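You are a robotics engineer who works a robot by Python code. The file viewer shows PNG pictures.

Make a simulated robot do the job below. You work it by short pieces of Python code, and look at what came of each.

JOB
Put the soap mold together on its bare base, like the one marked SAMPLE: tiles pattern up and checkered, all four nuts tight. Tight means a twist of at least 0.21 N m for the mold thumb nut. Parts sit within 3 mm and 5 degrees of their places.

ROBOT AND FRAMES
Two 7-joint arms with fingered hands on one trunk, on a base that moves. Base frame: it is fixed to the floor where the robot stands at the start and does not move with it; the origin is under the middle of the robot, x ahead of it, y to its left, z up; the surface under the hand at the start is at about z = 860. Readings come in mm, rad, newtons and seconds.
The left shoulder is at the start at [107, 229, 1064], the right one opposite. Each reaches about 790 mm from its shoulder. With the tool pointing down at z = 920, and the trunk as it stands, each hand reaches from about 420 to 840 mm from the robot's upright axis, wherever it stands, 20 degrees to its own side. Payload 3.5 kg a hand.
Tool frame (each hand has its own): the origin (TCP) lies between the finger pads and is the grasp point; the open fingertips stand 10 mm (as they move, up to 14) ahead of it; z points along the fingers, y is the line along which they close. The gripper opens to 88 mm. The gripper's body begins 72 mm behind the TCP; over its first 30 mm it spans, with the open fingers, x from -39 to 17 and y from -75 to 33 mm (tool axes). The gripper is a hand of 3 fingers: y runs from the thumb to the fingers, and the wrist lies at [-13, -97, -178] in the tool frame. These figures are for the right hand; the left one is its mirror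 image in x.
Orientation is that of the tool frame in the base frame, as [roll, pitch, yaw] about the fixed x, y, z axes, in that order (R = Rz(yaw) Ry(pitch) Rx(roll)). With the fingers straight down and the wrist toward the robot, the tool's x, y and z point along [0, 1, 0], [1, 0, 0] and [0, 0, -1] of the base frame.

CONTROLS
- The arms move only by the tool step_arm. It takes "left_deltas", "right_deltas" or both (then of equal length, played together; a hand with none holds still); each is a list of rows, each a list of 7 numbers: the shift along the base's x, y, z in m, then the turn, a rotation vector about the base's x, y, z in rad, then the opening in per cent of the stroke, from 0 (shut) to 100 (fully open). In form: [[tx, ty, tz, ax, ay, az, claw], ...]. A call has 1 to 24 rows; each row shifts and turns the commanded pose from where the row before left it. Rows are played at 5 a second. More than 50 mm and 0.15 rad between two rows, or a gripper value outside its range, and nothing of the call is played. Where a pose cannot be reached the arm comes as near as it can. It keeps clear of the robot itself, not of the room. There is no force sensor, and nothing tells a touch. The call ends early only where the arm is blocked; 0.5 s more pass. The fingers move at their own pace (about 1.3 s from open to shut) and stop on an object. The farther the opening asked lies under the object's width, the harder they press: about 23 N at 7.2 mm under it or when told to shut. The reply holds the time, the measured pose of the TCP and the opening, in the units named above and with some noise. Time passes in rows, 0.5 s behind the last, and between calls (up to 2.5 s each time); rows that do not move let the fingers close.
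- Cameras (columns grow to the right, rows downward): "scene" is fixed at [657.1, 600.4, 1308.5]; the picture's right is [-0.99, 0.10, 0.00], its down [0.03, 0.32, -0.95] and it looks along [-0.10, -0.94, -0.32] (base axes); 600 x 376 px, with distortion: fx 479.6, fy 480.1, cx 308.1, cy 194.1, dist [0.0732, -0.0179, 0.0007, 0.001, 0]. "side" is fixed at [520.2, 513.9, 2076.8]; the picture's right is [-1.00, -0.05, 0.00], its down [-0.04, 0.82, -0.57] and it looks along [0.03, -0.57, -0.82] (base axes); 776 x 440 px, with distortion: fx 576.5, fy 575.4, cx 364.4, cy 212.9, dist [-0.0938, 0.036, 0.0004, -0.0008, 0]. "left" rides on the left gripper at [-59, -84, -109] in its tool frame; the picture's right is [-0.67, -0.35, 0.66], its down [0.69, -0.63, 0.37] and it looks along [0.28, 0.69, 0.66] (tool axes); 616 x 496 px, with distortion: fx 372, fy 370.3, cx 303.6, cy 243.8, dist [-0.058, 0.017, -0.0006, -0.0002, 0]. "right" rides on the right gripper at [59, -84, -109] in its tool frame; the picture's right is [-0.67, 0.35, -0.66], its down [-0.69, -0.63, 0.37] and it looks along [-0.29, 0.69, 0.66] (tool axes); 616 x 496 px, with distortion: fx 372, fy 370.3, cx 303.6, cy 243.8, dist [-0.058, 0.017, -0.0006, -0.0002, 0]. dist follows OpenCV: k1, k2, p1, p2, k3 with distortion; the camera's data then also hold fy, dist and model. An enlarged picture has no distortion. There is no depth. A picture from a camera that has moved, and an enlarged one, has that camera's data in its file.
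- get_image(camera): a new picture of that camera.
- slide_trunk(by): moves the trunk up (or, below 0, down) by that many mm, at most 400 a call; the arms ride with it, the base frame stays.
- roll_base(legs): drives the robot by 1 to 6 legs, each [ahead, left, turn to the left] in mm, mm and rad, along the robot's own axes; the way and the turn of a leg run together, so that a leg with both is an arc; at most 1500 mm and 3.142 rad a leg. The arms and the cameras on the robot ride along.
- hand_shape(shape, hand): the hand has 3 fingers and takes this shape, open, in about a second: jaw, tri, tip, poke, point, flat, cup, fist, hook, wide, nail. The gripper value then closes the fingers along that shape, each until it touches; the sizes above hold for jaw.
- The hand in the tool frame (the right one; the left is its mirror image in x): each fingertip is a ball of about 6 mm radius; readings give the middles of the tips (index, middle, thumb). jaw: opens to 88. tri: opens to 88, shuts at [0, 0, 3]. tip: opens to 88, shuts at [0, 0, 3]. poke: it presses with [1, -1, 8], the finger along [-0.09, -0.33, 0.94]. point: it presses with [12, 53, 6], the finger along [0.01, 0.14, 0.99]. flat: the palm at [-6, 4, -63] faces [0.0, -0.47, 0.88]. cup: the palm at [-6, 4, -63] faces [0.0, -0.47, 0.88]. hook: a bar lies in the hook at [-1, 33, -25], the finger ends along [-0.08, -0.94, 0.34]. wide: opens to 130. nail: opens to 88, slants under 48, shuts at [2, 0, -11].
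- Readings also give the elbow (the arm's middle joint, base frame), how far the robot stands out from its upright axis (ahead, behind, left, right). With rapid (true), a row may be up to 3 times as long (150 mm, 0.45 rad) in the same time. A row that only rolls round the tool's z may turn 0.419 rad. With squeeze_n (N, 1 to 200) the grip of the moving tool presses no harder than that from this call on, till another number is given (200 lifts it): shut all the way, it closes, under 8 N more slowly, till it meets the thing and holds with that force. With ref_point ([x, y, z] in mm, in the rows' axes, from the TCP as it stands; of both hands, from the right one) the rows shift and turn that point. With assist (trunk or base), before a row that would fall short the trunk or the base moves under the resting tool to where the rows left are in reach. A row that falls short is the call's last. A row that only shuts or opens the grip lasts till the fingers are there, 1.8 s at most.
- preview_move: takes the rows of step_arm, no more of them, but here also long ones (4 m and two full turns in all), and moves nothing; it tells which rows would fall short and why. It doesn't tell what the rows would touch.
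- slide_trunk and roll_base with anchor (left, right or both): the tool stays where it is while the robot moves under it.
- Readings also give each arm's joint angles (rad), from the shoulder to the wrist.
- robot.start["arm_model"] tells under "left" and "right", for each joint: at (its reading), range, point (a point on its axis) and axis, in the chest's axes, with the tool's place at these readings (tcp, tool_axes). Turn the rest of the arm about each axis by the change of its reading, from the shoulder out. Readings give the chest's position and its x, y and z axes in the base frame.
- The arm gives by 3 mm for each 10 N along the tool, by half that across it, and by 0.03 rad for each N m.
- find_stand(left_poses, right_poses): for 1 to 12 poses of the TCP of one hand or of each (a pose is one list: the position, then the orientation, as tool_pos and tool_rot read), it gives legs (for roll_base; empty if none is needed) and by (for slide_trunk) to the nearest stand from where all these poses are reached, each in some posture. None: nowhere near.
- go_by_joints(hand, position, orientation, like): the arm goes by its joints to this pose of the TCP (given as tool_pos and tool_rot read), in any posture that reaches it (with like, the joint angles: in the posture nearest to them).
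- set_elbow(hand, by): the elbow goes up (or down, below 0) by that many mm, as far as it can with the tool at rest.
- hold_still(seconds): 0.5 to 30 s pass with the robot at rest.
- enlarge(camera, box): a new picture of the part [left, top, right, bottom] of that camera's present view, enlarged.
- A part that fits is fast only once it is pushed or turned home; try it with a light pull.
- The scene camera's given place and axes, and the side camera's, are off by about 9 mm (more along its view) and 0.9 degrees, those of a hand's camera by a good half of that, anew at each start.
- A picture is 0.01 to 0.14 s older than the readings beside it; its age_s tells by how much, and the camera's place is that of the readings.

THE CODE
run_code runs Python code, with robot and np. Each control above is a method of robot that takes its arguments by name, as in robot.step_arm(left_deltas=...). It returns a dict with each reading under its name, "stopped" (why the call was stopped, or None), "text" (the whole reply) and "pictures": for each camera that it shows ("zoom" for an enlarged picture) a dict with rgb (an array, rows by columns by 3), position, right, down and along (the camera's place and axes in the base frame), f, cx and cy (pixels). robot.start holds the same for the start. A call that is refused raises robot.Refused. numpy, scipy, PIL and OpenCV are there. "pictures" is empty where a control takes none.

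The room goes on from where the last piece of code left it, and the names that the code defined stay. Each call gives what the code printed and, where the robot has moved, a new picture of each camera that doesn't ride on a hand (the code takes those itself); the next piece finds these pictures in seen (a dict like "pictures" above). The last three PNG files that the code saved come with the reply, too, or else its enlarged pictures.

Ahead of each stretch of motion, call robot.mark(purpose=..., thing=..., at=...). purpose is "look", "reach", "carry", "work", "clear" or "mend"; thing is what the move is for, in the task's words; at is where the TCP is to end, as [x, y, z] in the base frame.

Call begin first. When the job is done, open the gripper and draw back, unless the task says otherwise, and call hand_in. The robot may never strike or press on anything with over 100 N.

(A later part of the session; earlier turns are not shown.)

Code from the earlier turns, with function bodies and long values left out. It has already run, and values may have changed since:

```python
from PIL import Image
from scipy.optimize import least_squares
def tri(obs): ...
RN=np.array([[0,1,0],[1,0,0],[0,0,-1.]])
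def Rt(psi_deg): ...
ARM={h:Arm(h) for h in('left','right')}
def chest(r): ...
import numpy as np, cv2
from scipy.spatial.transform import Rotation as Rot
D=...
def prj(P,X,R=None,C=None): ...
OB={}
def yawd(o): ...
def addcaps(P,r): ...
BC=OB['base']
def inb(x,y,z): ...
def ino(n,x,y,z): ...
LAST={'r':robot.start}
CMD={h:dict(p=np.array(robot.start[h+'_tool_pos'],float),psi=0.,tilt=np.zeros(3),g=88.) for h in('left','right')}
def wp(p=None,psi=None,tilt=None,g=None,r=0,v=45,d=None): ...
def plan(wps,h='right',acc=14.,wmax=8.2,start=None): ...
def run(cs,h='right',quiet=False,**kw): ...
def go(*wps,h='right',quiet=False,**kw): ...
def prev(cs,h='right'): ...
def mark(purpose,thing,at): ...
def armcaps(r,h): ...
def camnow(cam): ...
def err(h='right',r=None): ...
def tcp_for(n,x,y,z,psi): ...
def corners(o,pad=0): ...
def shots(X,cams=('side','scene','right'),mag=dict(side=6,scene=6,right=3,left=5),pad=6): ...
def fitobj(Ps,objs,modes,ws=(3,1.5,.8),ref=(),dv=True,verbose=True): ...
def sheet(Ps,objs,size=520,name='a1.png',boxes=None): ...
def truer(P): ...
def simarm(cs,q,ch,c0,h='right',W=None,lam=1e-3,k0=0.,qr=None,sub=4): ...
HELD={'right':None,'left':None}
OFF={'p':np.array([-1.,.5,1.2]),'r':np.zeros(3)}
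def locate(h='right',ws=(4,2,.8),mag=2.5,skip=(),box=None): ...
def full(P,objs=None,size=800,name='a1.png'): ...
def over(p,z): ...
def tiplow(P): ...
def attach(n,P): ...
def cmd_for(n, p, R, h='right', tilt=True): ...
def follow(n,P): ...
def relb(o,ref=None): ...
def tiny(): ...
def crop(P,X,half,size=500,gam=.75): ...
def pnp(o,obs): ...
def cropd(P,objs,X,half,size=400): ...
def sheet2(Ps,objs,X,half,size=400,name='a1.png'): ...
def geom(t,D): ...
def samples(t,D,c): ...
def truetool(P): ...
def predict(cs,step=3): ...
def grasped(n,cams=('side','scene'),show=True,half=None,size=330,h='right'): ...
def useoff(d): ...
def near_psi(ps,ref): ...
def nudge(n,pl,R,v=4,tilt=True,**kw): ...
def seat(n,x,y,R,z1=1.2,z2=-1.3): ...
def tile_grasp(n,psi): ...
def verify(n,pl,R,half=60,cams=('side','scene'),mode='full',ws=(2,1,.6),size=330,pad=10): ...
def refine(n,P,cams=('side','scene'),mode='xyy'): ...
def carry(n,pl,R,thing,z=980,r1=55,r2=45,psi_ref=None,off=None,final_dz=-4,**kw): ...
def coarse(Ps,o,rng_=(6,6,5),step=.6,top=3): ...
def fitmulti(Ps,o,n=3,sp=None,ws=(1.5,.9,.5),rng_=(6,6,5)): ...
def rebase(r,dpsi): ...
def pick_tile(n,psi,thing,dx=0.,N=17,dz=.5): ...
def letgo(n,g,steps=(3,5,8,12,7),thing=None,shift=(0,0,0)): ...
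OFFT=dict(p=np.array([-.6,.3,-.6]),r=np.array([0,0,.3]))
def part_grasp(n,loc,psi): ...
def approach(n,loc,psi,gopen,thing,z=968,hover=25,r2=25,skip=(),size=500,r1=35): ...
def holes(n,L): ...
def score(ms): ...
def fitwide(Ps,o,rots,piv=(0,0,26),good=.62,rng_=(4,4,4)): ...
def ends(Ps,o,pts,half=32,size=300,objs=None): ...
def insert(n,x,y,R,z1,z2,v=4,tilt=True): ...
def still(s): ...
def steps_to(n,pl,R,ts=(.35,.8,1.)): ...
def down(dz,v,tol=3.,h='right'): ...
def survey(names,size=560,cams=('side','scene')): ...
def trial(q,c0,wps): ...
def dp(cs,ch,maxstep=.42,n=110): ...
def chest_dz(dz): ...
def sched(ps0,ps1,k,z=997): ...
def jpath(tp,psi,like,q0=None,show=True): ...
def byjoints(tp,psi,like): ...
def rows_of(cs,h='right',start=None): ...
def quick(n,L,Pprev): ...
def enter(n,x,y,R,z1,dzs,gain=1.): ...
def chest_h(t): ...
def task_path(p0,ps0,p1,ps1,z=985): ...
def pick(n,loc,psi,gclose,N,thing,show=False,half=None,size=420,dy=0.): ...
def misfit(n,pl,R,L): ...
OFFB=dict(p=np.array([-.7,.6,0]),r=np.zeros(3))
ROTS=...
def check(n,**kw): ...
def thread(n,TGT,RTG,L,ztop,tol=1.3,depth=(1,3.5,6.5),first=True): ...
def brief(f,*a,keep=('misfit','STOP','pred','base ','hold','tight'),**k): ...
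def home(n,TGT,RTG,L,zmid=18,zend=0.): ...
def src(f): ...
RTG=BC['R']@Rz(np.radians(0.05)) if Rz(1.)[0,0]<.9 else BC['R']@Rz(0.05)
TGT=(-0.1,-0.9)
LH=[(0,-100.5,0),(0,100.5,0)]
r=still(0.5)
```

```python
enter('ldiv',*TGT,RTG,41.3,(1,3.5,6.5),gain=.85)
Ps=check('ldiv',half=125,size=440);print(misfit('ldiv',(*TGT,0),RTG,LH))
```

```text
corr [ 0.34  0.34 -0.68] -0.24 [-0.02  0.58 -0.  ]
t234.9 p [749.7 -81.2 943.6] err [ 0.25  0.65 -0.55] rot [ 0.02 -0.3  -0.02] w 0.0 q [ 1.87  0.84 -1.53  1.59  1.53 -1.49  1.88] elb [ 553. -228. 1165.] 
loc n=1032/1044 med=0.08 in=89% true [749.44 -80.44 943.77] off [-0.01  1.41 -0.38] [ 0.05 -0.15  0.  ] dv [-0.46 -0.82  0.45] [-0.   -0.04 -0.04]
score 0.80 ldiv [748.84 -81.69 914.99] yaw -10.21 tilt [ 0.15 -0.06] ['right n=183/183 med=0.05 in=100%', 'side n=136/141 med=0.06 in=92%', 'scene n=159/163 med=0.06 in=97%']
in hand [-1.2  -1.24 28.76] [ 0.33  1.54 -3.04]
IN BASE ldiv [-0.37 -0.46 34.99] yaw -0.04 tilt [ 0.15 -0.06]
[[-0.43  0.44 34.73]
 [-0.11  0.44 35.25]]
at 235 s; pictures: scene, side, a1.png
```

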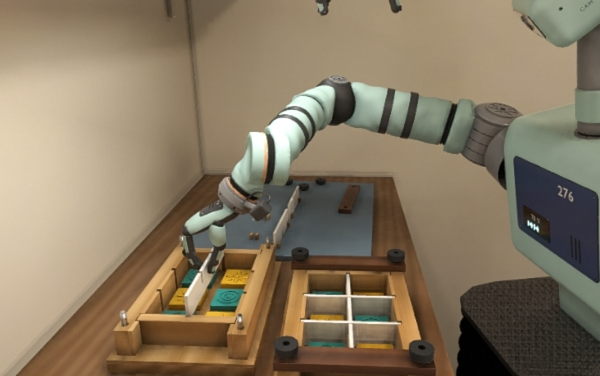

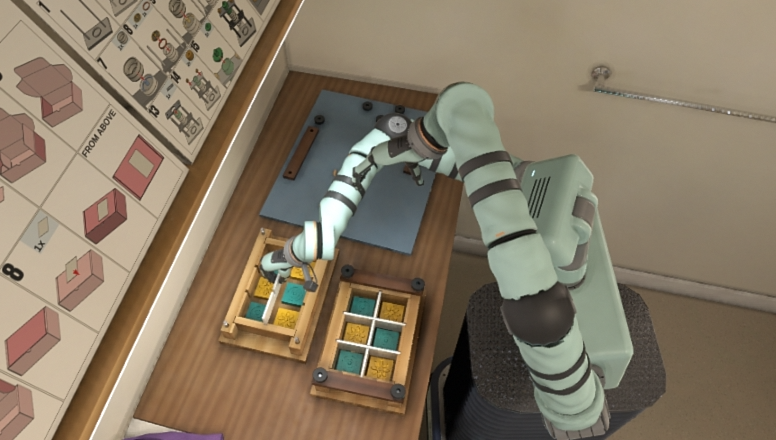

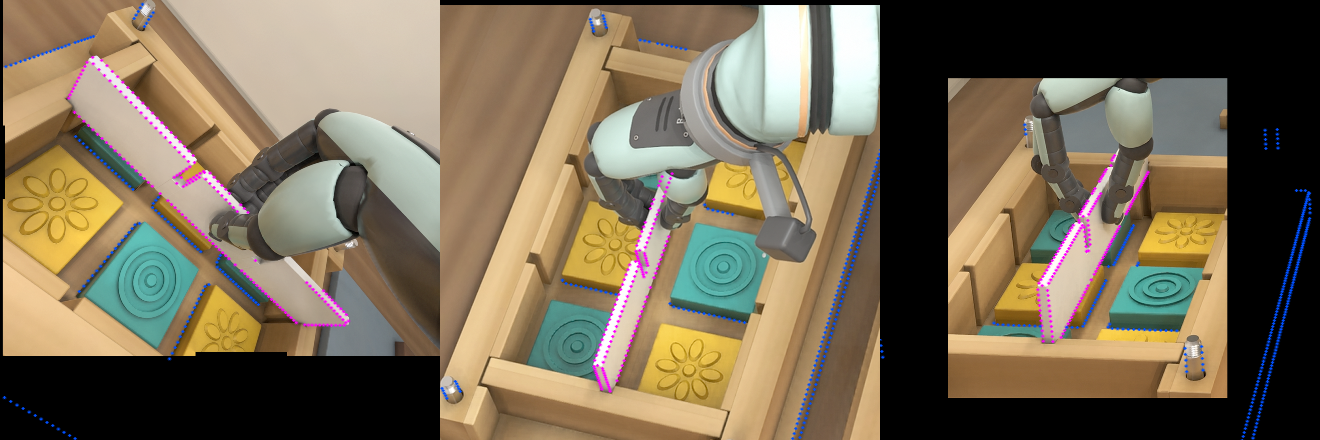

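```python
TGT=(-0.1,-0.35)
brief(home,'ldiv',TGT,RTG,LH,zmid=12,zend=-0.2)
Ps=check('ldiv',half=125,size=440);print(misfit('ldiv',(*TGT,0),RTG,LH))
```

```text
misfit [-0.59 -0.58 12.05  0.58 -0.59 12.6 ]
  last: ['t237.1 p [750. -82. 909.] err [ 0.22 -0.28  0.37] rot [ 0.16 -0.39 -0.12] w 0.0 q [ 1.81  0.82 -1.55  1.59  1.45 -1.45  1.91] elb [ 557. -226. 1148.] '] ['in hand [-1.15 -1.22 28.77] [ 0.3   1.21 -3.31]']
loc n=1012/1015 med=0.07 in=91% true [749.85 -81.15 909.03] off [0.08 0.58 0.4 ] [ 0.17 -0.24 -0.08] dv [0.64 0.88 0.3 ] [-0.16  0.01  0.02]
score 0.82 ldiv [749.3  -82.55 880.19] yaw -10.45 tilt [-0.02 -0.43] ['right n=138/139 med=0.10 in=98%', 'side n=107/112 med=0.04 in=97%', 'scene n=121/121 med=0.04 in=99%']
in hand [-1.34 -1.18 28.83] [ 0.16  1.18 -3.28]
IN BASE ldiv [ 0.23 -1.22  0.19] yaw -0.28 tilt [-0.02 -0.43]
[[-0.24 -0.87  0.22]
 [ 0.9  -0.87  0.15]]
at 237 s; pictures: scene, side, a1.png
```

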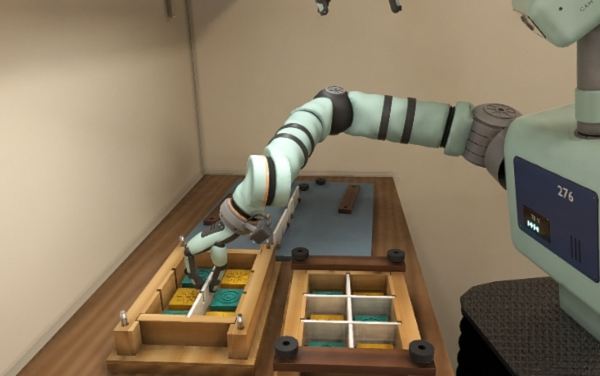

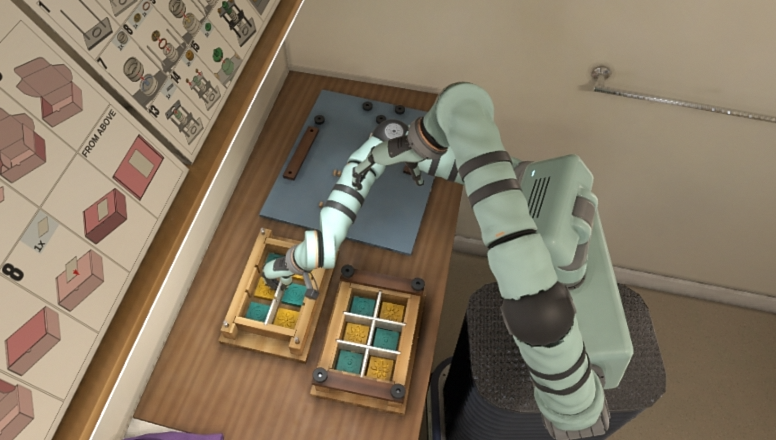

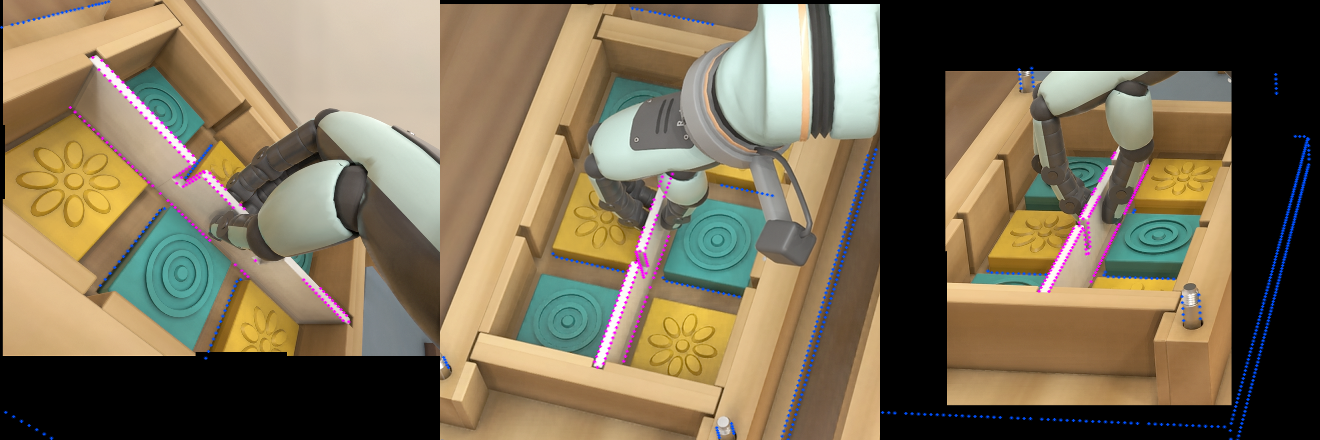

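```python
d=BC['R']@np.array([-0.2,1.15,0.1]);c0=CMD['right']
run([dict(c0,p=c0['p']+d)])
Ps=check('ldiv',show=False);print(misfit('ldiv',(*TGT,0),RTG,LH))
```

```text
t237.4 p [749.5 -81.6 908.8] err [-0.28 -1.05  0.07] rot [ 0.16 -0.39 -0.12] w 0.0 q [ 1.81  0.81 -1.55  1.59  1.45 -1.45  1.91] elb [ 557. -226. 1148.] 
loc n=1013/1018 med=0.07 in=92% true [749.39 -80.76 908.83] off [-0.39 -0.21  0.11] [ 0.21 -0.29 -0.08] dv [-0.21  0.31  0.07] [-0.08 -0.04  0.02]
score 0.82 ldiv [748.96 -82.2  880.3 ] yaw -10.27 tilt [-0.05 -0.79] ['right n=128/129 med=0.07 in=99%', 'side n=109/113 med=0.04 in=95%', 'scene n=106/106 med=0.04 in=100%']
in hand [-1.39 -1.08 28.52] [ 0.08  0.87 -3.1 ]
IN BASE ldiv [-0.17 -0.93  0.3 ] yaw -0.10 tilt [-0.05 -0.79]
[[-0.33 -0.58  0.38]
 [ 0.2  -0.59  0.22]]
at 237 s; pictures: scene, side
```

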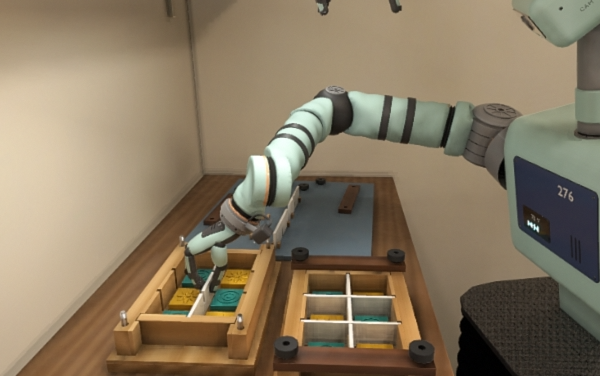

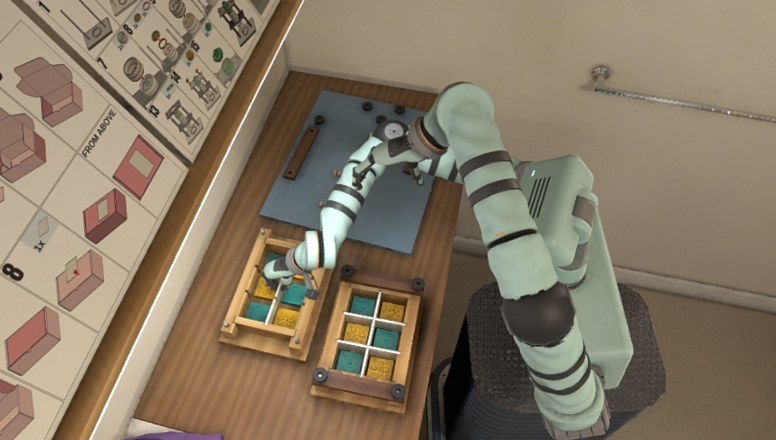

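```python
d=BC['R']@np.array([0,0.8,0.]);c0=CMD['right']
run([dict(c0,p=c0['p']+d)])
Ps=check('ldiv',show=False);print(misfit('ldiv',(*TGT,0),RTG,LH))
```

```text
t237.9 p [749.3 -79.7 908.9] err [-0.62  0.07  0.17] rot [ 0.16 -0.39 -0.12] w 0.5 q [ 1.81  0.81 -1.55  1.58  1.45 -1.45  1.91] elb [ 556. -229. 1145.] 
loc n=1002/1010 med=0.07 in=91% true [749.54 -79.47 908.72] off [-0.38  0.3  -0.01] [ 0.18 -0.27 -0.07] dv [-0.55 -0.76  0.74] [-0.11  0.01 -0.05]
score 0.83 ldiv [748.96 -80.95 880.18] yaw -10.25 tilt [-0.05 -0.43] ['right n=110/112 med=0.07 in=99%', 'side n=104/109 med=0.05 in=94%', 'scene n=106/106 med=0.03 in=100%']
in hand [-1.43 -1.21 28.52] [ 0.11  1.22 -3.09]
IN BASE ldiv [-0.39  0.29  0.18] yaw -0.08 tilt [-0.05 -0.43]
[[-0.52  0.64  0.28]
 [-0.05  0.64  0.09]]
at 238 s; pictures: scene, side
```

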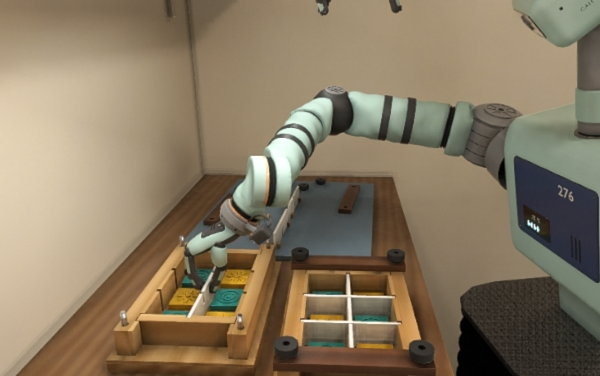

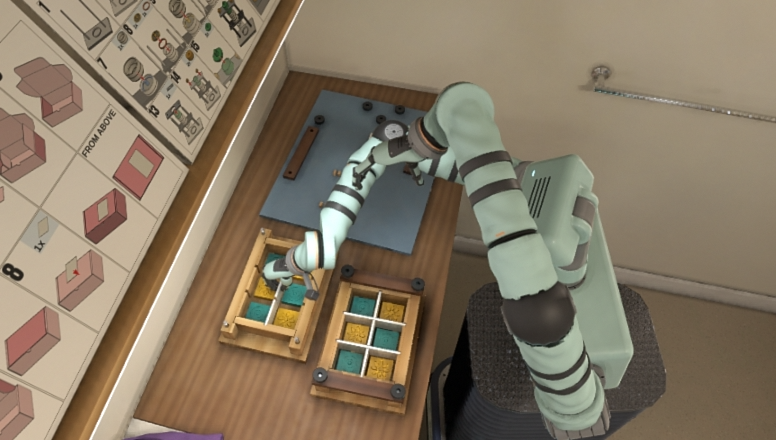

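```python
letgo('ldiv',22,steps=(3,5,8,12,9),thing='long divider')
Pb_=survey(['ldiv','endR','endL','wallF','wallN'])
```

```text
t240.8 p [749.8 -79.4 945.1] err [-0.12  0.37 -0.63] rot [ 0.16 -0.39 -0.12] w 23.4 q [ 1.87  0.83 -1.52  1.58  1.54 -1.5   1.88] elb [ 552. -226. 1166.] 
base [749.28 -81.28 880.  ] -10.18 0.68
ldiv   [-0.41  1.38  0.52]    0.00 [-0.1  -0.36] 0.86
endR   [ -0.25 104.56   0.23]   89.97 [-0.03  0.02] 0.79
endL   [   0.21 -106.35    0.24]  -90.46 [-1.5   0.11] 0.88
wallF  [79.93 -0.5   0.35]    0.15 [-0.04 -0.18] 0.72
wallN  [-79.96   0.15   0.18]  179.99 [-0.   -0.01] 0.87
at 241 s; pictures: scene, side, a1.png
```

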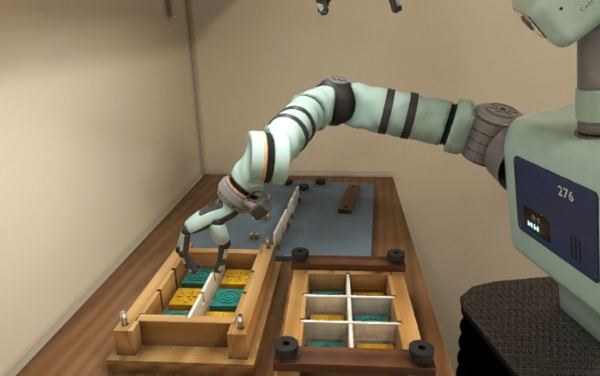

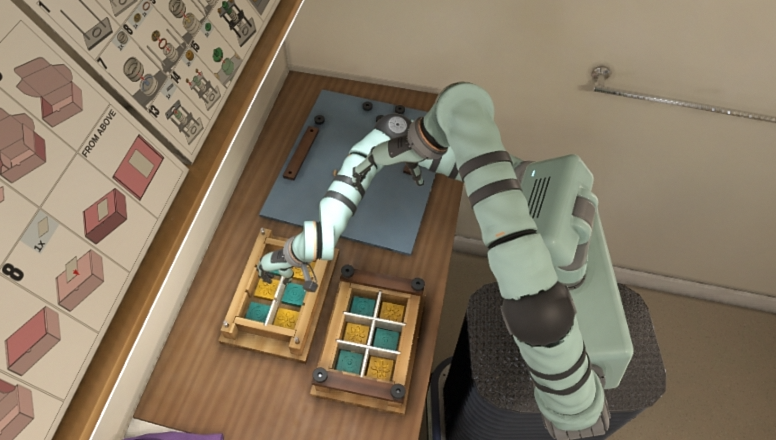

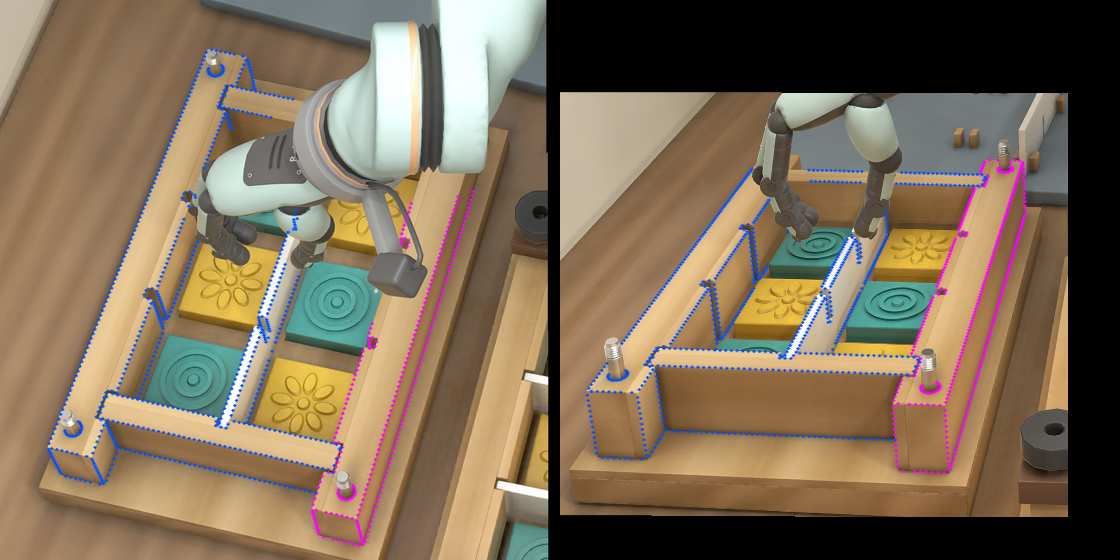

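```python
def survey3(names,skip=None,cams=('side','scene'),ws=(1.5,1,.6)):
    P=locate(skip=skip if skip is not None else names);Ps=[P]+shots(corners(BC,6),cams);rt=truer(P)
    for Q in Ps: addcaps(Q,rt)
    for n in names:
        o=OB[n];ms=fitobj(Ps,[o],['full'],ws=ws,verbose=False);p,y,t=relb(o);print('%-6s'%n,p,'%7.2f'%y,t,'%.2f'%score(ms))
    return Ps
Ps=survey3(['ldiv','endR','endL','wallF','wallN'],skip=['ldiv','endR','endL'])
Image.fromarray(np.vstack([np.hstack([cropd(P,[OB['ldiv']],inb(0,yy,30),22,380) for P in Ps]) for yy in (33,-33)])).save('a1.png')
```

```text
loc n=1070/1084 med=0.07 in=92% true [749.77 -78.98 946.03] off [-0.16  0.79  0.3 ] [ 0.21 -0.31 -0.07] dv [-0.09  0.68  1.14] [-0.06 -0.03  0.02]
ldiv   [-0.32  0.81  0.1 ]    0.07 [ 0.03 -0.23] 0.84
endR   [ -0.24 104.54   0.18]   89.99 [-0.  0.] 0.76
endL   [   0.09 -106.54    0.14]  -90.17 [-1.45 -0.06] 0.84
wallF  [79.97 -0.58  0.31]    0.14 [-0.06 -0.25] 0.71
wallN  [-79.95   0.03   0.11]  179.98 [-0.01 -0.  ] 0.87
at 241 s; pictures: a1.png
```

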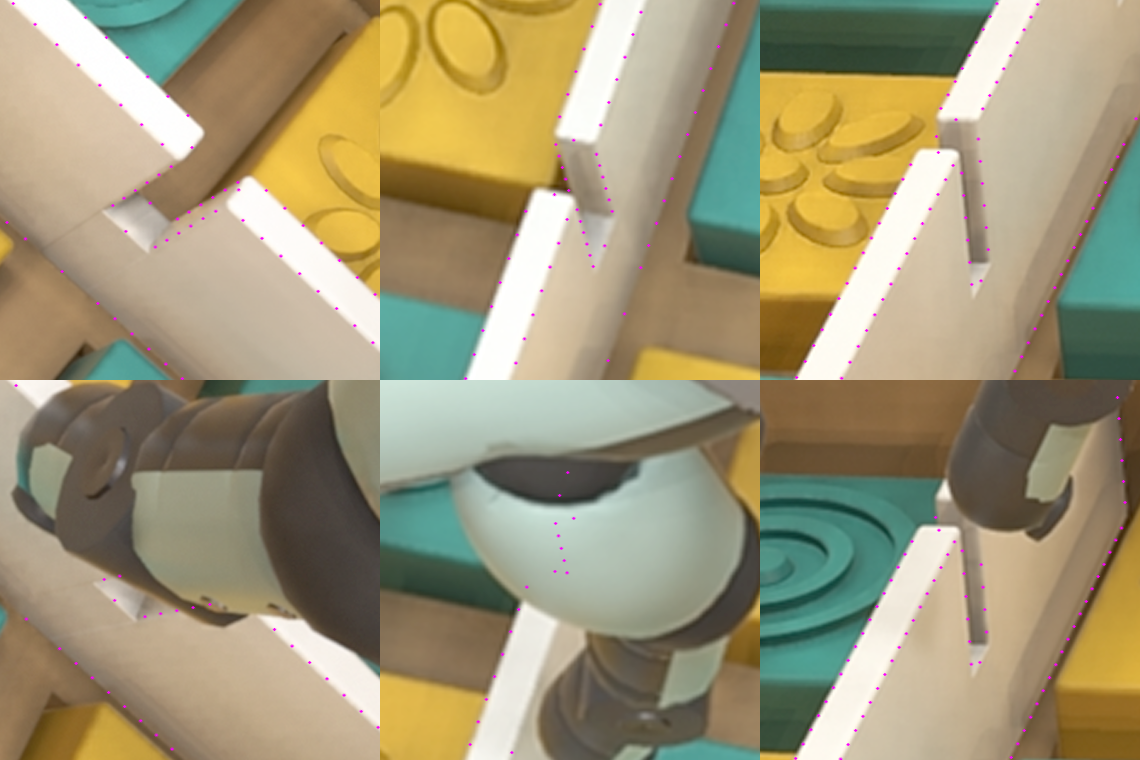

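```python
def RB(deg): return BC['R']@Rot.from_euler('z',deg,degrees=True).as_matrix()
OFFB['p']=np.array([-0.3,0.6,-0.1])
P=approach('sdivL',(0,23,30),-14,28,'short divider',z=966,hover=28,r1=15)
print(OB['sdivL']['p'],yawd(OB['sdivL']))
```

```text
pred end [ 1.7   1.68 -1.56  2.22  1.42 -1.31  1.76] elb [ 418. -440. 1180.] minz 1171 minV -440 margin 0.29 j4 err 0.0
10 every row is in reach
t243.9 p [ 626.9 -320.1  928.6] err [ 1.75 -0.14  0.15] rot [0.33 0.13 0.15] w 29.0 q [ 1.71  1.69 -1.55  2.22  1.43 -1.31  1.75] elb [ 418. -439. 1177.] 
loc n=349/356 med=0.08 in=88% true [ 626.25 -319.91  928.29] off [ 1.11  0.05 -0.16] [0.32 0.13 0.23] dv [0.16 0.47 0.77] [-0.08 -0.06  0.01]
sdivL [ 618.71 -342.76  870.25] yaw -13.95 tilt [0. 0.] ['right n=122/125 med=0.10 in=96%', 'side n=101/117 med=0.09 in=96%', 'scene n=135/145 med=0.11 in=96%']
[ 618.71 -342.76  870.25] -13.947326802968062
at 244 s; pictures: scene, side, a1.png
```

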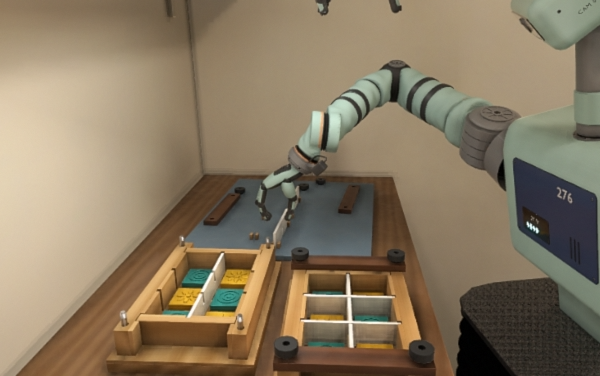

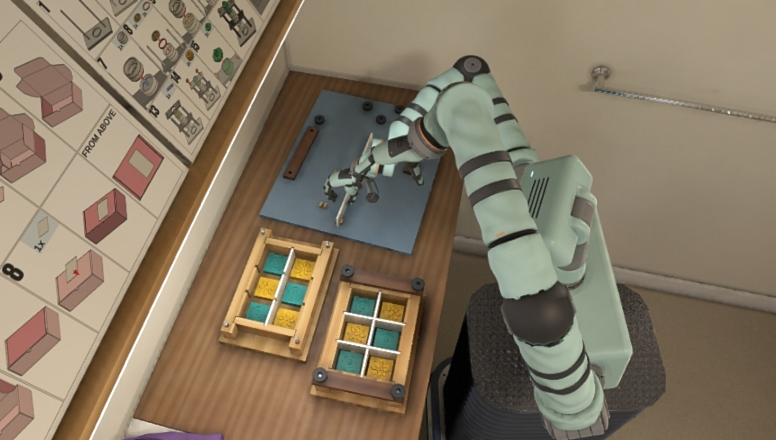

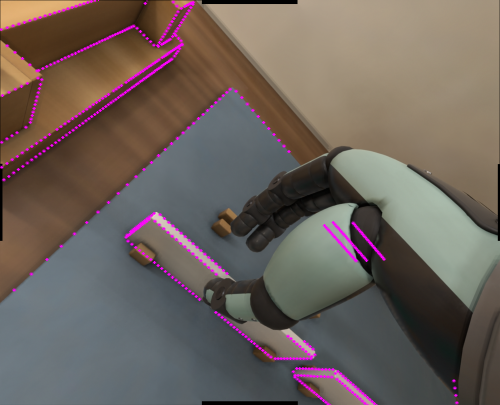

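```python
Ps=pick('sdivL',(0,23,30.5),-10.8,0,12,'short divider',show=True,half=70,size=380)
```

```text
t246.6 p [ 624.4 -318.3  901.5] err [0.57 1.3  0.59] rot [ 0.13 -0.23  0.04] w 1.4 q [ 1.63  1.68 -1.57  2.22  1.31 -1.22  1.74] elb [ 422. -441. 1171.] 
[[5.3, 5.3, 3.3], [-9.5, 4.0, 2.6], [-0.1, -9.6, 3.8]]
loc n=329/333 med=0.06 in=97% true [ 624.95 -319.1   901.75] off [1.13 0.5  0.84] [ 0.38 -0.16  0.01] dv [-0.22 -1.45  1.23] [-0.11  0.04  0.01]
score 0.57 sdivL [ 617.18 -342.17  870.26] yaw -13.90 tilt [ 0.28 -2.87] ['right n=117/133 med=0.08 in=95%', 'side n=69/85 med=0.09 in=74%', 'scene n=79/92 med=0.08 in=80%']
in hand [-24.35  -3.27  31.32] [-0.2  -2.8  -2.87]
at 247 s; pictures: scene, side, a1.png
```

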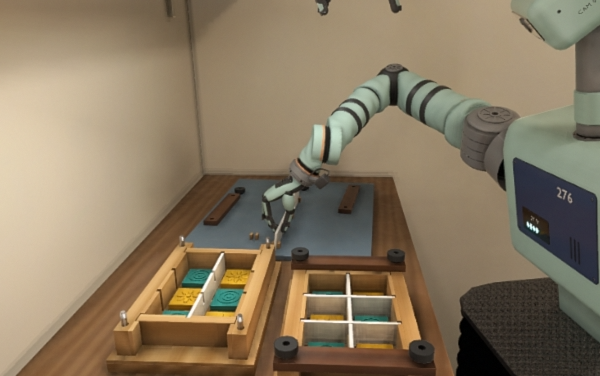

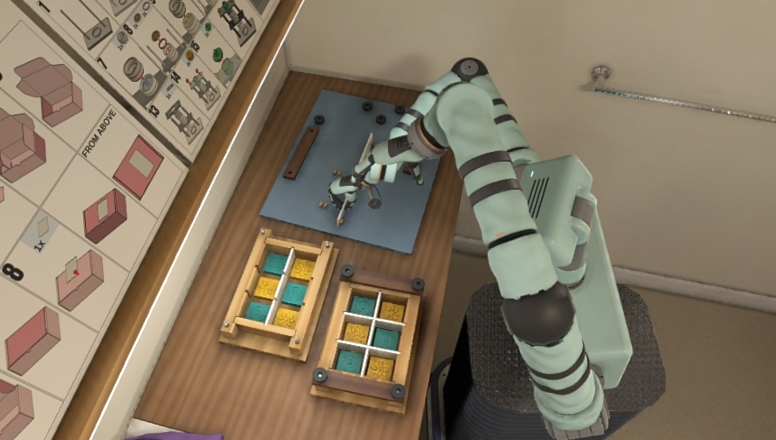

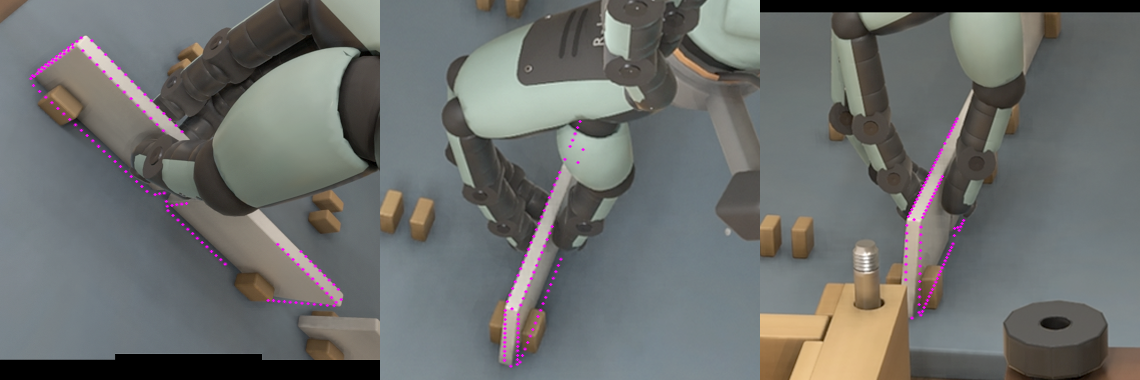

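```python
o=OB['sdivL'];res=[]
p00=np.array([618.71,-342.76,870.25]);R00=Rot.from_euler('z',-13.95,degrees=True).as_matrix()
for ty in(-3,0,2,4,6):
  for dx in(-1,0,1):
    R=R00@Rot.from_euler('y',ty,degrees=True).as_matrix();o['R']=R;o['p']=p00+R00@[dx,0,0]+R00@[0,0,20]-R@[0,0,20]
    ms=fitobj(Ps,[o],['full'],ws=(1.5,1,.6),verbose=False);res.append((score(ms),o['p'].copy(),o['R'].copy()))
res.sort(key=lambda x:-x[0])
for s_,p_,R_ in res[:5]: print(round(s_,2),p_,Rot.from_matrix(R00.T@R_).as_rotvec(degrees=True))
o['score'],o['p'],o['R']=res[0];attach('sdivL',Ps[0]);sheet2(Ps,[o],corners(o).mean(0),70,380)
```

```text
0.79 [ 619.46 -342.93  870.46] [ 0.19 -6.68 -0.02]
0.48 [ 619.41 -343.15  870.15] [0.56 1.12 0.25]
0.48 [ 619.36 -343.21  870.2 ] [0.41 1.11 0.14]
0.47 [ 619.41 -343.19  870.14] [0.42 1.1  0.14]
0.46 [ 619.11 -343.3   870.58] [-0.27  1.02 -0.36]
in hand [-24.66  -0.89  31.11] [-0.38 -6.61 -2.93]
at 247 s; pictures: a1.png
```

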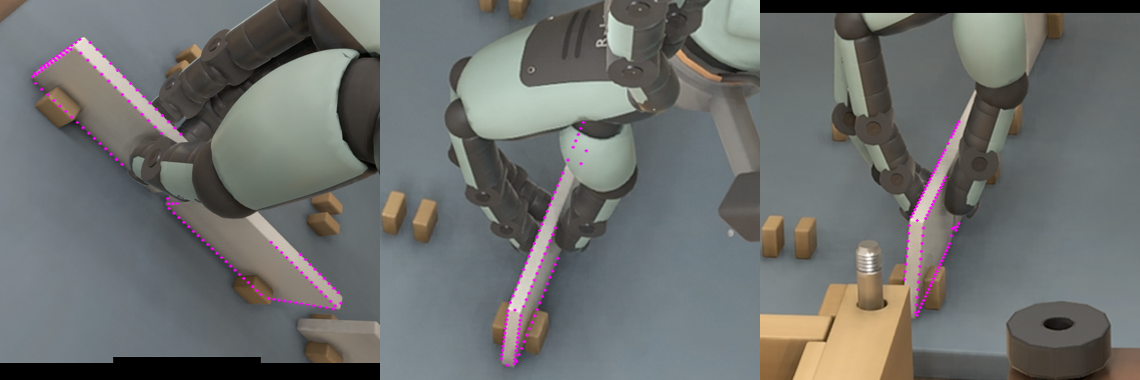

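```python
def inhand(n,pos,rv):
    OB[n]['hand']=(np.array(pos,float),RN.T@Rot.from_rotvec(rv,degrees=True).as_matrix())
inhand('sdivL',[-24.5,-1.5,31],[-0.4,-3,-3])
RTG=RB(90-0.26);TGT=(-0.2,32.8);SH=[(0,-68.7,0),(0,68.7,0)]
r=carry('sdivL',(*TGT,52),RTG,'short divider',z=983,r1=35,r2=18,final_dz=-52)
ROTS2=ROTS+[(0,-7,0),(0,7,0),(0,-4,-2),(0,4,-2),(0,-4,2),(0,4,2),(4,-4,0),(-4,-4,0),(4,4,0),(-4,4,0)]
Ps=check('sdivL',half=90,size=420,rots=ROTS2,good=.68);print(misfit('sdivL',(*TGT,0),RTG,SH))
```

```text
pred end [ 1.73  0.75 -1.21  1.14  2.39 -1.41 -0.3 ] elb [ 560. -215. 1123.] minz 1123 minV -442 margin 0.29 j4 err 0.0
16 every row is in reach
t250.8 p [731.7 -43.6 963.4] err [ 0.15 -0.27  0.22] rot [ 0.25 -0.11  0.02] w 0.6 q [ 1.72  0.76 -1.22  1.15  2.38 -1.4  -0.3 ] elb [ 561. -218. 1124.] 
loc n=846/850 med=0.08 in=93% true [731.64 -42.56 963.35] off [0.1  0.77 0.16] [ 0.18 -0.07  0.01] dv [-0.19 -0.25  1.26] [-0.11  0.07  0.07]
score 0.21 sdivL [759.12 -42.04 930.76] yaw 80.35 tilt [-0.08 -0.34] ['right n=42/108 med=0.11 in=95%', 'side n=64/147 med=0.16 in=72%', 'scene n=44/166 med=0.06 in=84%']
[((0, 0, 0), np.float64(0.18)), ((0, 0, -2.5), np.float64(0.14)), ((0, 0, 2.5), np.float64(0.21)), ((2, 0, 0), np.float64(0.18)), ((-2, 0, 0), np.float64(0.18)), ((0, 0, -5), np.float64(0.12)), ((0, 0, 5), np.float64(0.15)), ((2, 0, -2.5), np.float64(0.2)), ((-2, 0, -2.5), np.float64(0.16)), ((2, 0, 2.5), np.float64(0.16)), ((-2, 0, 2.5), np.float64(0.19)), ((4, 0, 0), np.float64(0.12)), ((-4, 0, 0), np.float64(0.15)), ((0, 4, 0), np.float64(0.2)), ((0, -4, 0), np.float64(0.22)), ((0, 0, -8), np.float64(0.12)), ((0, 0, 8), np.float64(0.16)), ((0, -7, 0), np.float64(0.19)), ((0, 7, 0), np.float64(0.17)), ((0, -4, -2), np.float64(0.18)), ((0, 4, -2), np.float64(0.13)),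 ((0, -4, 2), np.float64(0.18)), ((0, 4, 2), np.float64(0.16)), ((4, -4, 0), np.float64(0.13)), ((-4, -4, 0), np.float64(0.14)), ((4, 4, 0), np.float64(0.14)), ((-4, 4, 0), np.float64(0.18))]
sdivL [758.96 -41.94 930.67] yaw 80.30 tilt [-0.05 -4.07] ['right n=41/111 med=0.10 in=95%', 'side n=64/147 med=0.11 in=73%', 'scene n=46/164 med=0.08 in=78%']
in hand [-27.25   5.72  32.24] [-0.5  -6.87 -2.27]
IN BASE sdivL [ 2.58 40.42 50.67] yaw 90.47 tilt [ 4.07 -0.01]
[[ 2.77  8.5  50.72]
 [ 2.78  6.75 50.61]]
at 251 s; pictures: scene, side, a1.png
```

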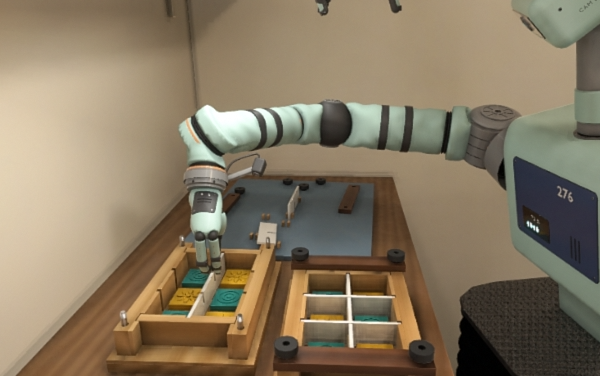

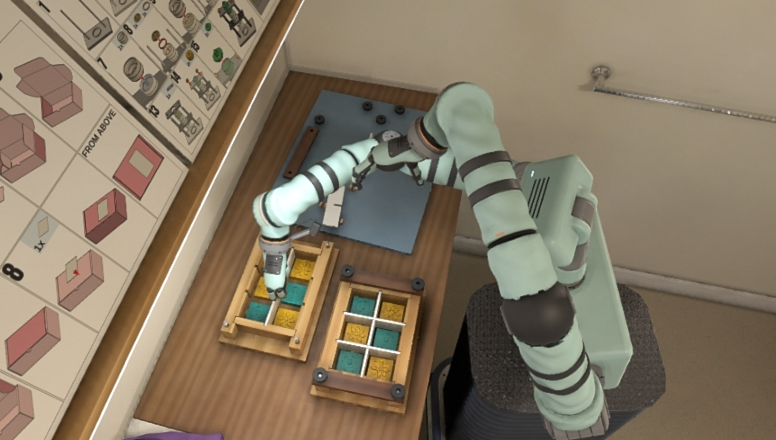

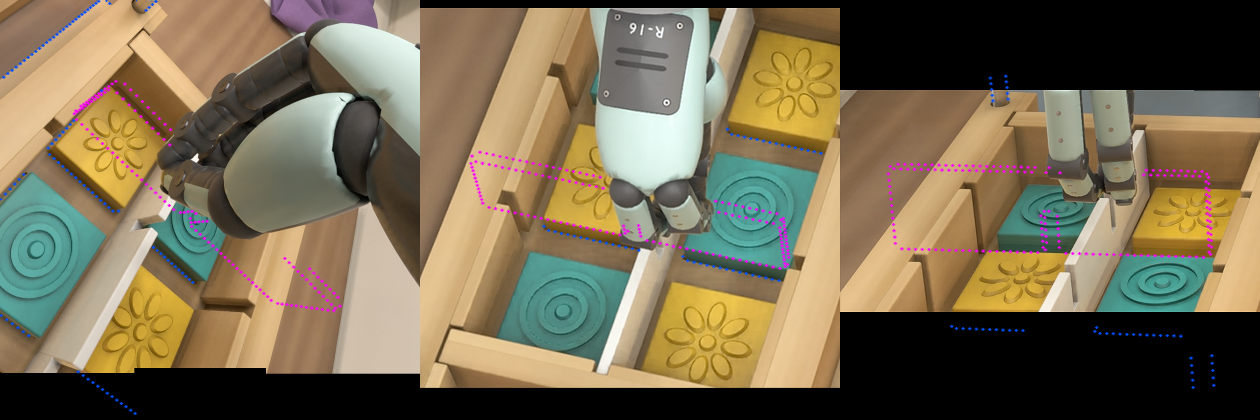

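```python
HELD['right']=None;o=OB['sdivL'];o['p']=p00.copy();o['R']=R00.copy()
Ps=shots(corners(o,45),('side','scene'))
Image.fromarray(np.hstack([cropd(P,[],p00+[0,0,10],95,640) for P in Ps])).save('a1.png')
print(LAST['r']['right_fingertips'])
```

```text
[[5.7, 3.0, 1.5], [-8.3, -1.1, 1.6], [0.1, -3.1, 0.2]]
at 251 s; pictures: a1.png
```

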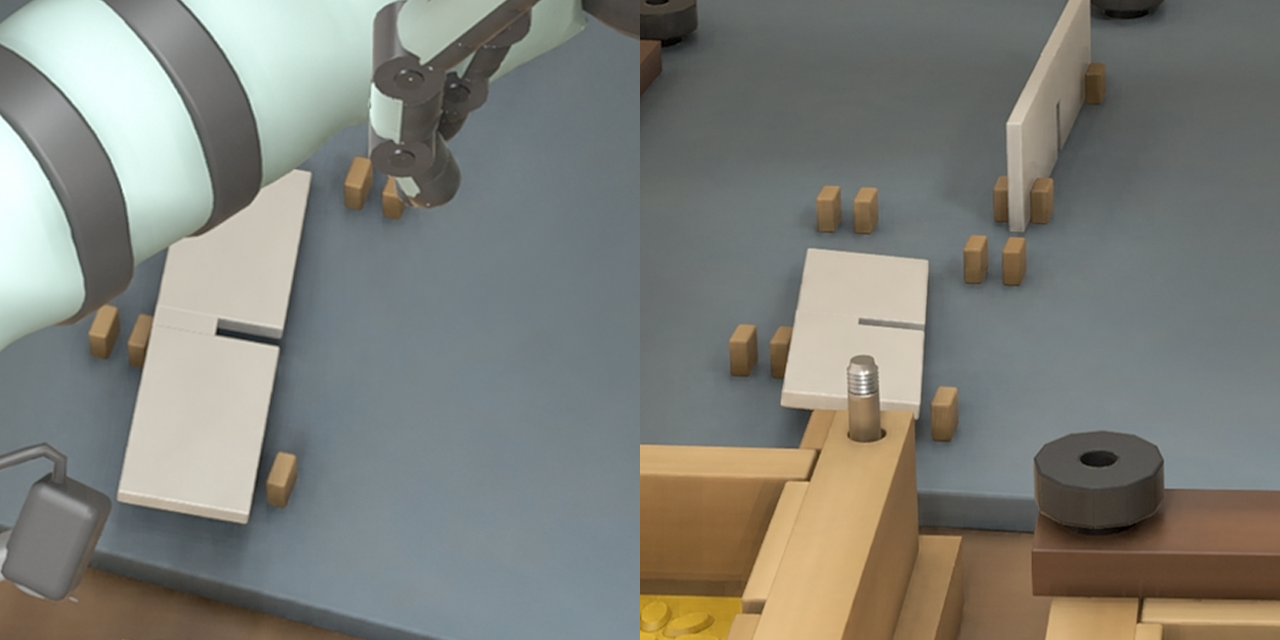

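```python
o=OB['sdivL'];i0=crop(Ps[0],p00+[0,0,10],95,640)[1];i1=crop(Ps[1],p00+[0,0,10],95,640)[1]
# local z (bottom->top) points to far side (+x); local y to the left; local x = y cross z = down => upper face is x=-dt
o['R']=R00@np.array([[0,0,1],[0,1,0],[-1,0,0.]]);o['p']=p00+[0,0,12]
t=-D['dt'];L=D['ds'];H=D['dh']
obs=[(Ps[0],(t,L,H),i0((119,492))),(Ps[0],(t,L,0),i0((248,513))),(Ps[0],(t,-L,0),i0((310,172))),
     (Ps[1],(t,-L,H),i1((808-640,250))),(Ps[1],(t,-L,0),i1((929-640,260))),(Ps[1],(t,L,H),i1((782-640,391))),(Ps[1],(t,L,0),i1((921-640,403)))]
print(pnp(o,obs),np.linalg.det(o['R']))
for P in Ps: addcaps(P,LAST['r'])
ms=fitobj(Ps,[o],['full'],ws=(1.5,1,.6));print(score(ms));print(o['R']);print(corners(o)-[0,0,870.25])
Image.fromarray(np.hstack([cropd(P,[o],p00+[0,0,10],95,500) for P in Ps])).save('a1.png')
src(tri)
# blocks: top centres
bl={'Lnear':((286,463),(946-640,393)),'Rfar':((360,167),(977-640,241)),'Rnear':(None,(1016-640,243)),'ldLfar':((106,316),(745-640,330))}
for k,(a,b) in bl.items():
    if a is None: continue
    def f_(X): return np.r_[prj(Ps[0],X[None])[0][0]-i0(a),prj(Ps[1],X[None])[0][0]-i1(b)]
    s=least_squares(f_,p00+0.);print(k,s.x,R00.T@(s.x-p00),s.fun.round(1))
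```

```text
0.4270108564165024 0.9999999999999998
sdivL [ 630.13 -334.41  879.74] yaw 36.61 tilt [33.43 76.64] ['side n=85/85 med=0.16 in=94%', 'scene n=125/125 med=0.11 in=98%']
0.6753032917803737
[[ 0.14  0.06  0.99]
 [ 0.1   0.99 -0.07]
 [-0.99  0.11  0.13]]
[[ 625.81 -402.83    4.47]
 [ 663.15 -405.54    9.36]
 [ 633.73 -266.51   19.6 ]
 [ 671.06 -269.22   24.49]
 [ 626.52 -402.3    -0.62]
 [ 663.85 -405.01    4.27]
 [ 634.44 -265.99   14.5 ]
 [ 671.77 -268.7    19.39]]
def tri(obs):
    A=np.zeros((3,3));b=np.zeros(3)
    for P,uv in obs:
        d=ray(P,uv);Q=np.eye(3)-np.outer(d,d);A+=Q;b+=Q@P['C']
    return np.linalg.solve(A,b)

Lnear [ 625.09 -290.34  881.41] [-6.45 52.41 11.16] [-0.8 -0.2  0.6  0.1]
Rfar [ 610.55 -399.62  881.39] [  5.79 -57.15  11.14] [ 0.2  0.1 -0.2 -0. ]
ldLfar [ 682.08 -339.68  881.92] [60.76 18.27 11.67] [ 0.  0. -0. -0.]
at 251 s; pictures: a1.png
```

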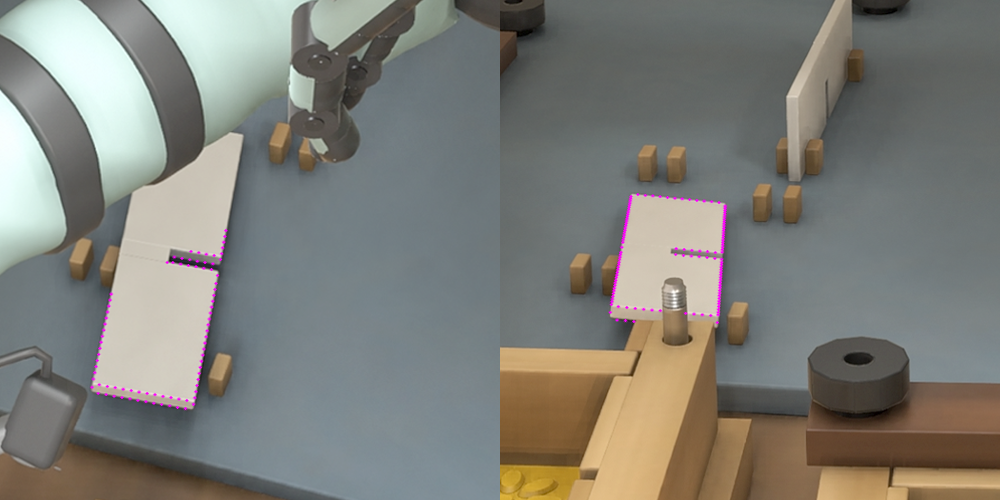

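```python
SL=dict(p=OB['sdivL']['p'].copy(),R=OB['sdivL']['R'].copy())
OFFT['p']=np.array([0.3,0.5,0.1])
useoff(OFFT);n='sdivR';g=part_grasp(n,(0,23,26),-14);mark('reach','short divider',g)
cs=plan([wp(over(CMD['right']['p'],968),r=4),wp(over(g-OFF['p'],968),-14,np.zeros(3),g=22,r=25),wp(g+[0,0,30]-OFF['p'])]);predict(cs);ok=prev(cs)
Q=np.array([o_[0] for o_ in simarm(cs,LAST['r']['right_joint angles'],chest(LAST['r']),CMD['right'])]);print(Q[::2]);print(ARM['right'].rng.T)
```

```text
pred end [ 1.46  2.07 -1.51  2.08  1.5  -0.86  1.11] elb [ 310. -477. 1196.] minz 1127 minV -477 margin 0.42 j4 err 0.0
16 every row is in reach
[[ 1.72  0.79 -1.22  1.19  2.37 -1.39 -0.27]
 [ 1.69  1.   -1.25  1.46  2.25 -1.24 -0.08]
 [ 1.66  1.27 -1.3   1.73  2.09 -1.1   0.19]
 [ 1.64  1.51 -1.33  1.91  1.94 -1.02  0.43]
 [ 1.61  1.73 -1.36  2.03  1.83 -0.99  0.65]
 [ 1.57  1.91 -1.39  2.09  1.74 -0.98  0.83]
 [ 1.54  2.06 -1.42  2.08  1.69 -0.98  0.98]
 [ 1.48  2.08 -1.5   2.08  1.54 -0.88  1.09]]
[[-1.15 -0.4  -2.57  0.03 -2.86 -2.86 -3.  ]
 [ 2.97  2.57  2.57  2.51  2.86  2.86  3.  ]]
at 251 s; pictures: scene, side
```

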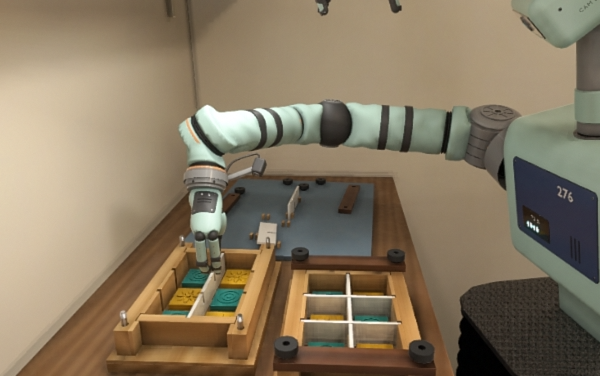

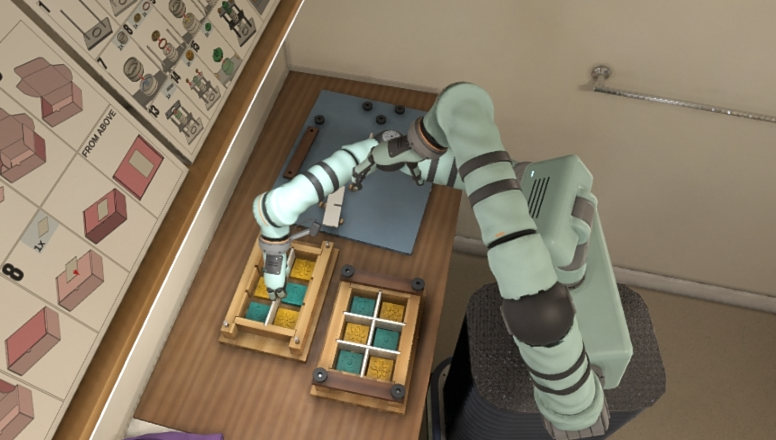

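```python
r=run(cs);P=locate(skip=['sdivR']);refine('sdivR',P);fitobj([P]+shots(corners(OB['sdivL'],8),('scene',)),[OB['sdivL']],['full'],ws=(1.5,.8));full(P,size=560)
```

```text
t255.0 p [ 585.2 -474.1  925.4] err [-0.61  1.19 -0.75] rot [-0.1   0.06  0.2 ] w 21.9 q [ 1.44  2.08 -1.47  2.08  1.51 -0.86  1.1 ] elb [ 312. -478. 1194.] 
loc n=357/357 med=0.10 in=88% true [ 585.18 -475.13  925.28] off [-0.63  0.16 -0.87] [-0.09  0.01  0.17] dv [ 0.24 -0.49  0.57] [-0.08  0.1   0.04]
sdivR [ 579.72 -498.4   870.25] yaw -13.88 tilt [0. 0.] ['right n=122/125 med=0.15 in=86%', 'side n=7/21 med=0.12 in=86%', 'scene n=142/152 med=0.11 in=96%']
sdivL [ 630.1  -334.36  879.59] yaw 34.61 tilt [31.86 76.69] ['right n=91/91 med=0.05 in=95%', 'scene n=125/125 med=0.12 in=98%']
at 255 s; pictures: scene, side, a1.png
```

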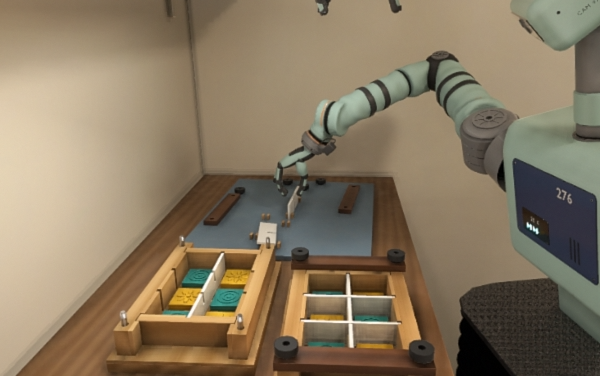

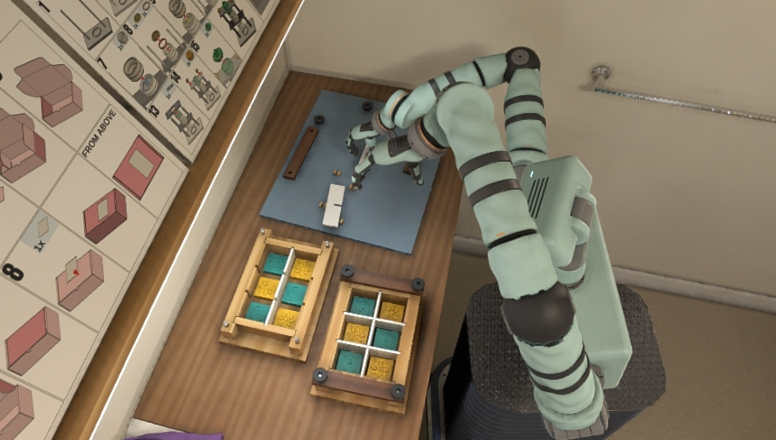

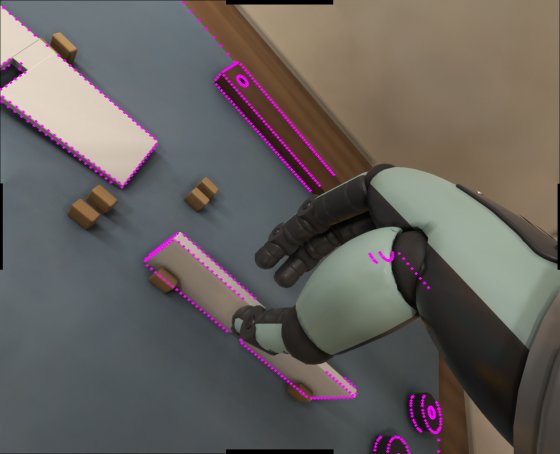

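```python
n='sdivR';g=part_grasp(n,(0,23,26),-13.9)+Rt(-13.9)@[0,0.7,0];mark('reach','short divider',g)
r=go(wp(g-OFF['p'],-13.9-OFF['r'][2],g=13,v=16));print(r['right_fingertips'])
P=locate(skip=[n]);o=OB[n]
print('plate in tool',P['tR'].T@(ino(n,0,23,23)-P['tp']))
Ps=[P]+shots(corners(o,30),('scene',));sheet2(Ps,[o],ino(n,0,23,30),45,500)
```

```text
t256.1 p [ 586.5 -475.5  896.9] err [-0.77  0.05 -0.22] rot [0.01 0.03 0.27] w 16.3 q [ 1.39  2.04 -1.51  2.08  1.39 -0.79  1.17] elb [ 323. -478. 1186.] 
[[5.2, 12.5, 2.4], [-8.9, 14.1, 3.5], [0.7, -10.8, 1.9]]
loc n=329/329 med=0.08 in=91% true [ 586.84 -475.56  897.45] off [-0.43 -0.01  0.33] [-0.01  0.03  0.3 ] dv [ 0.45  0.06 -0.53] [ 0.07  0.07 -0.02]
plate in tool [-0.88 -1.43  4.2 ]
at 256 s; pictures: scene, side, a1.png
```

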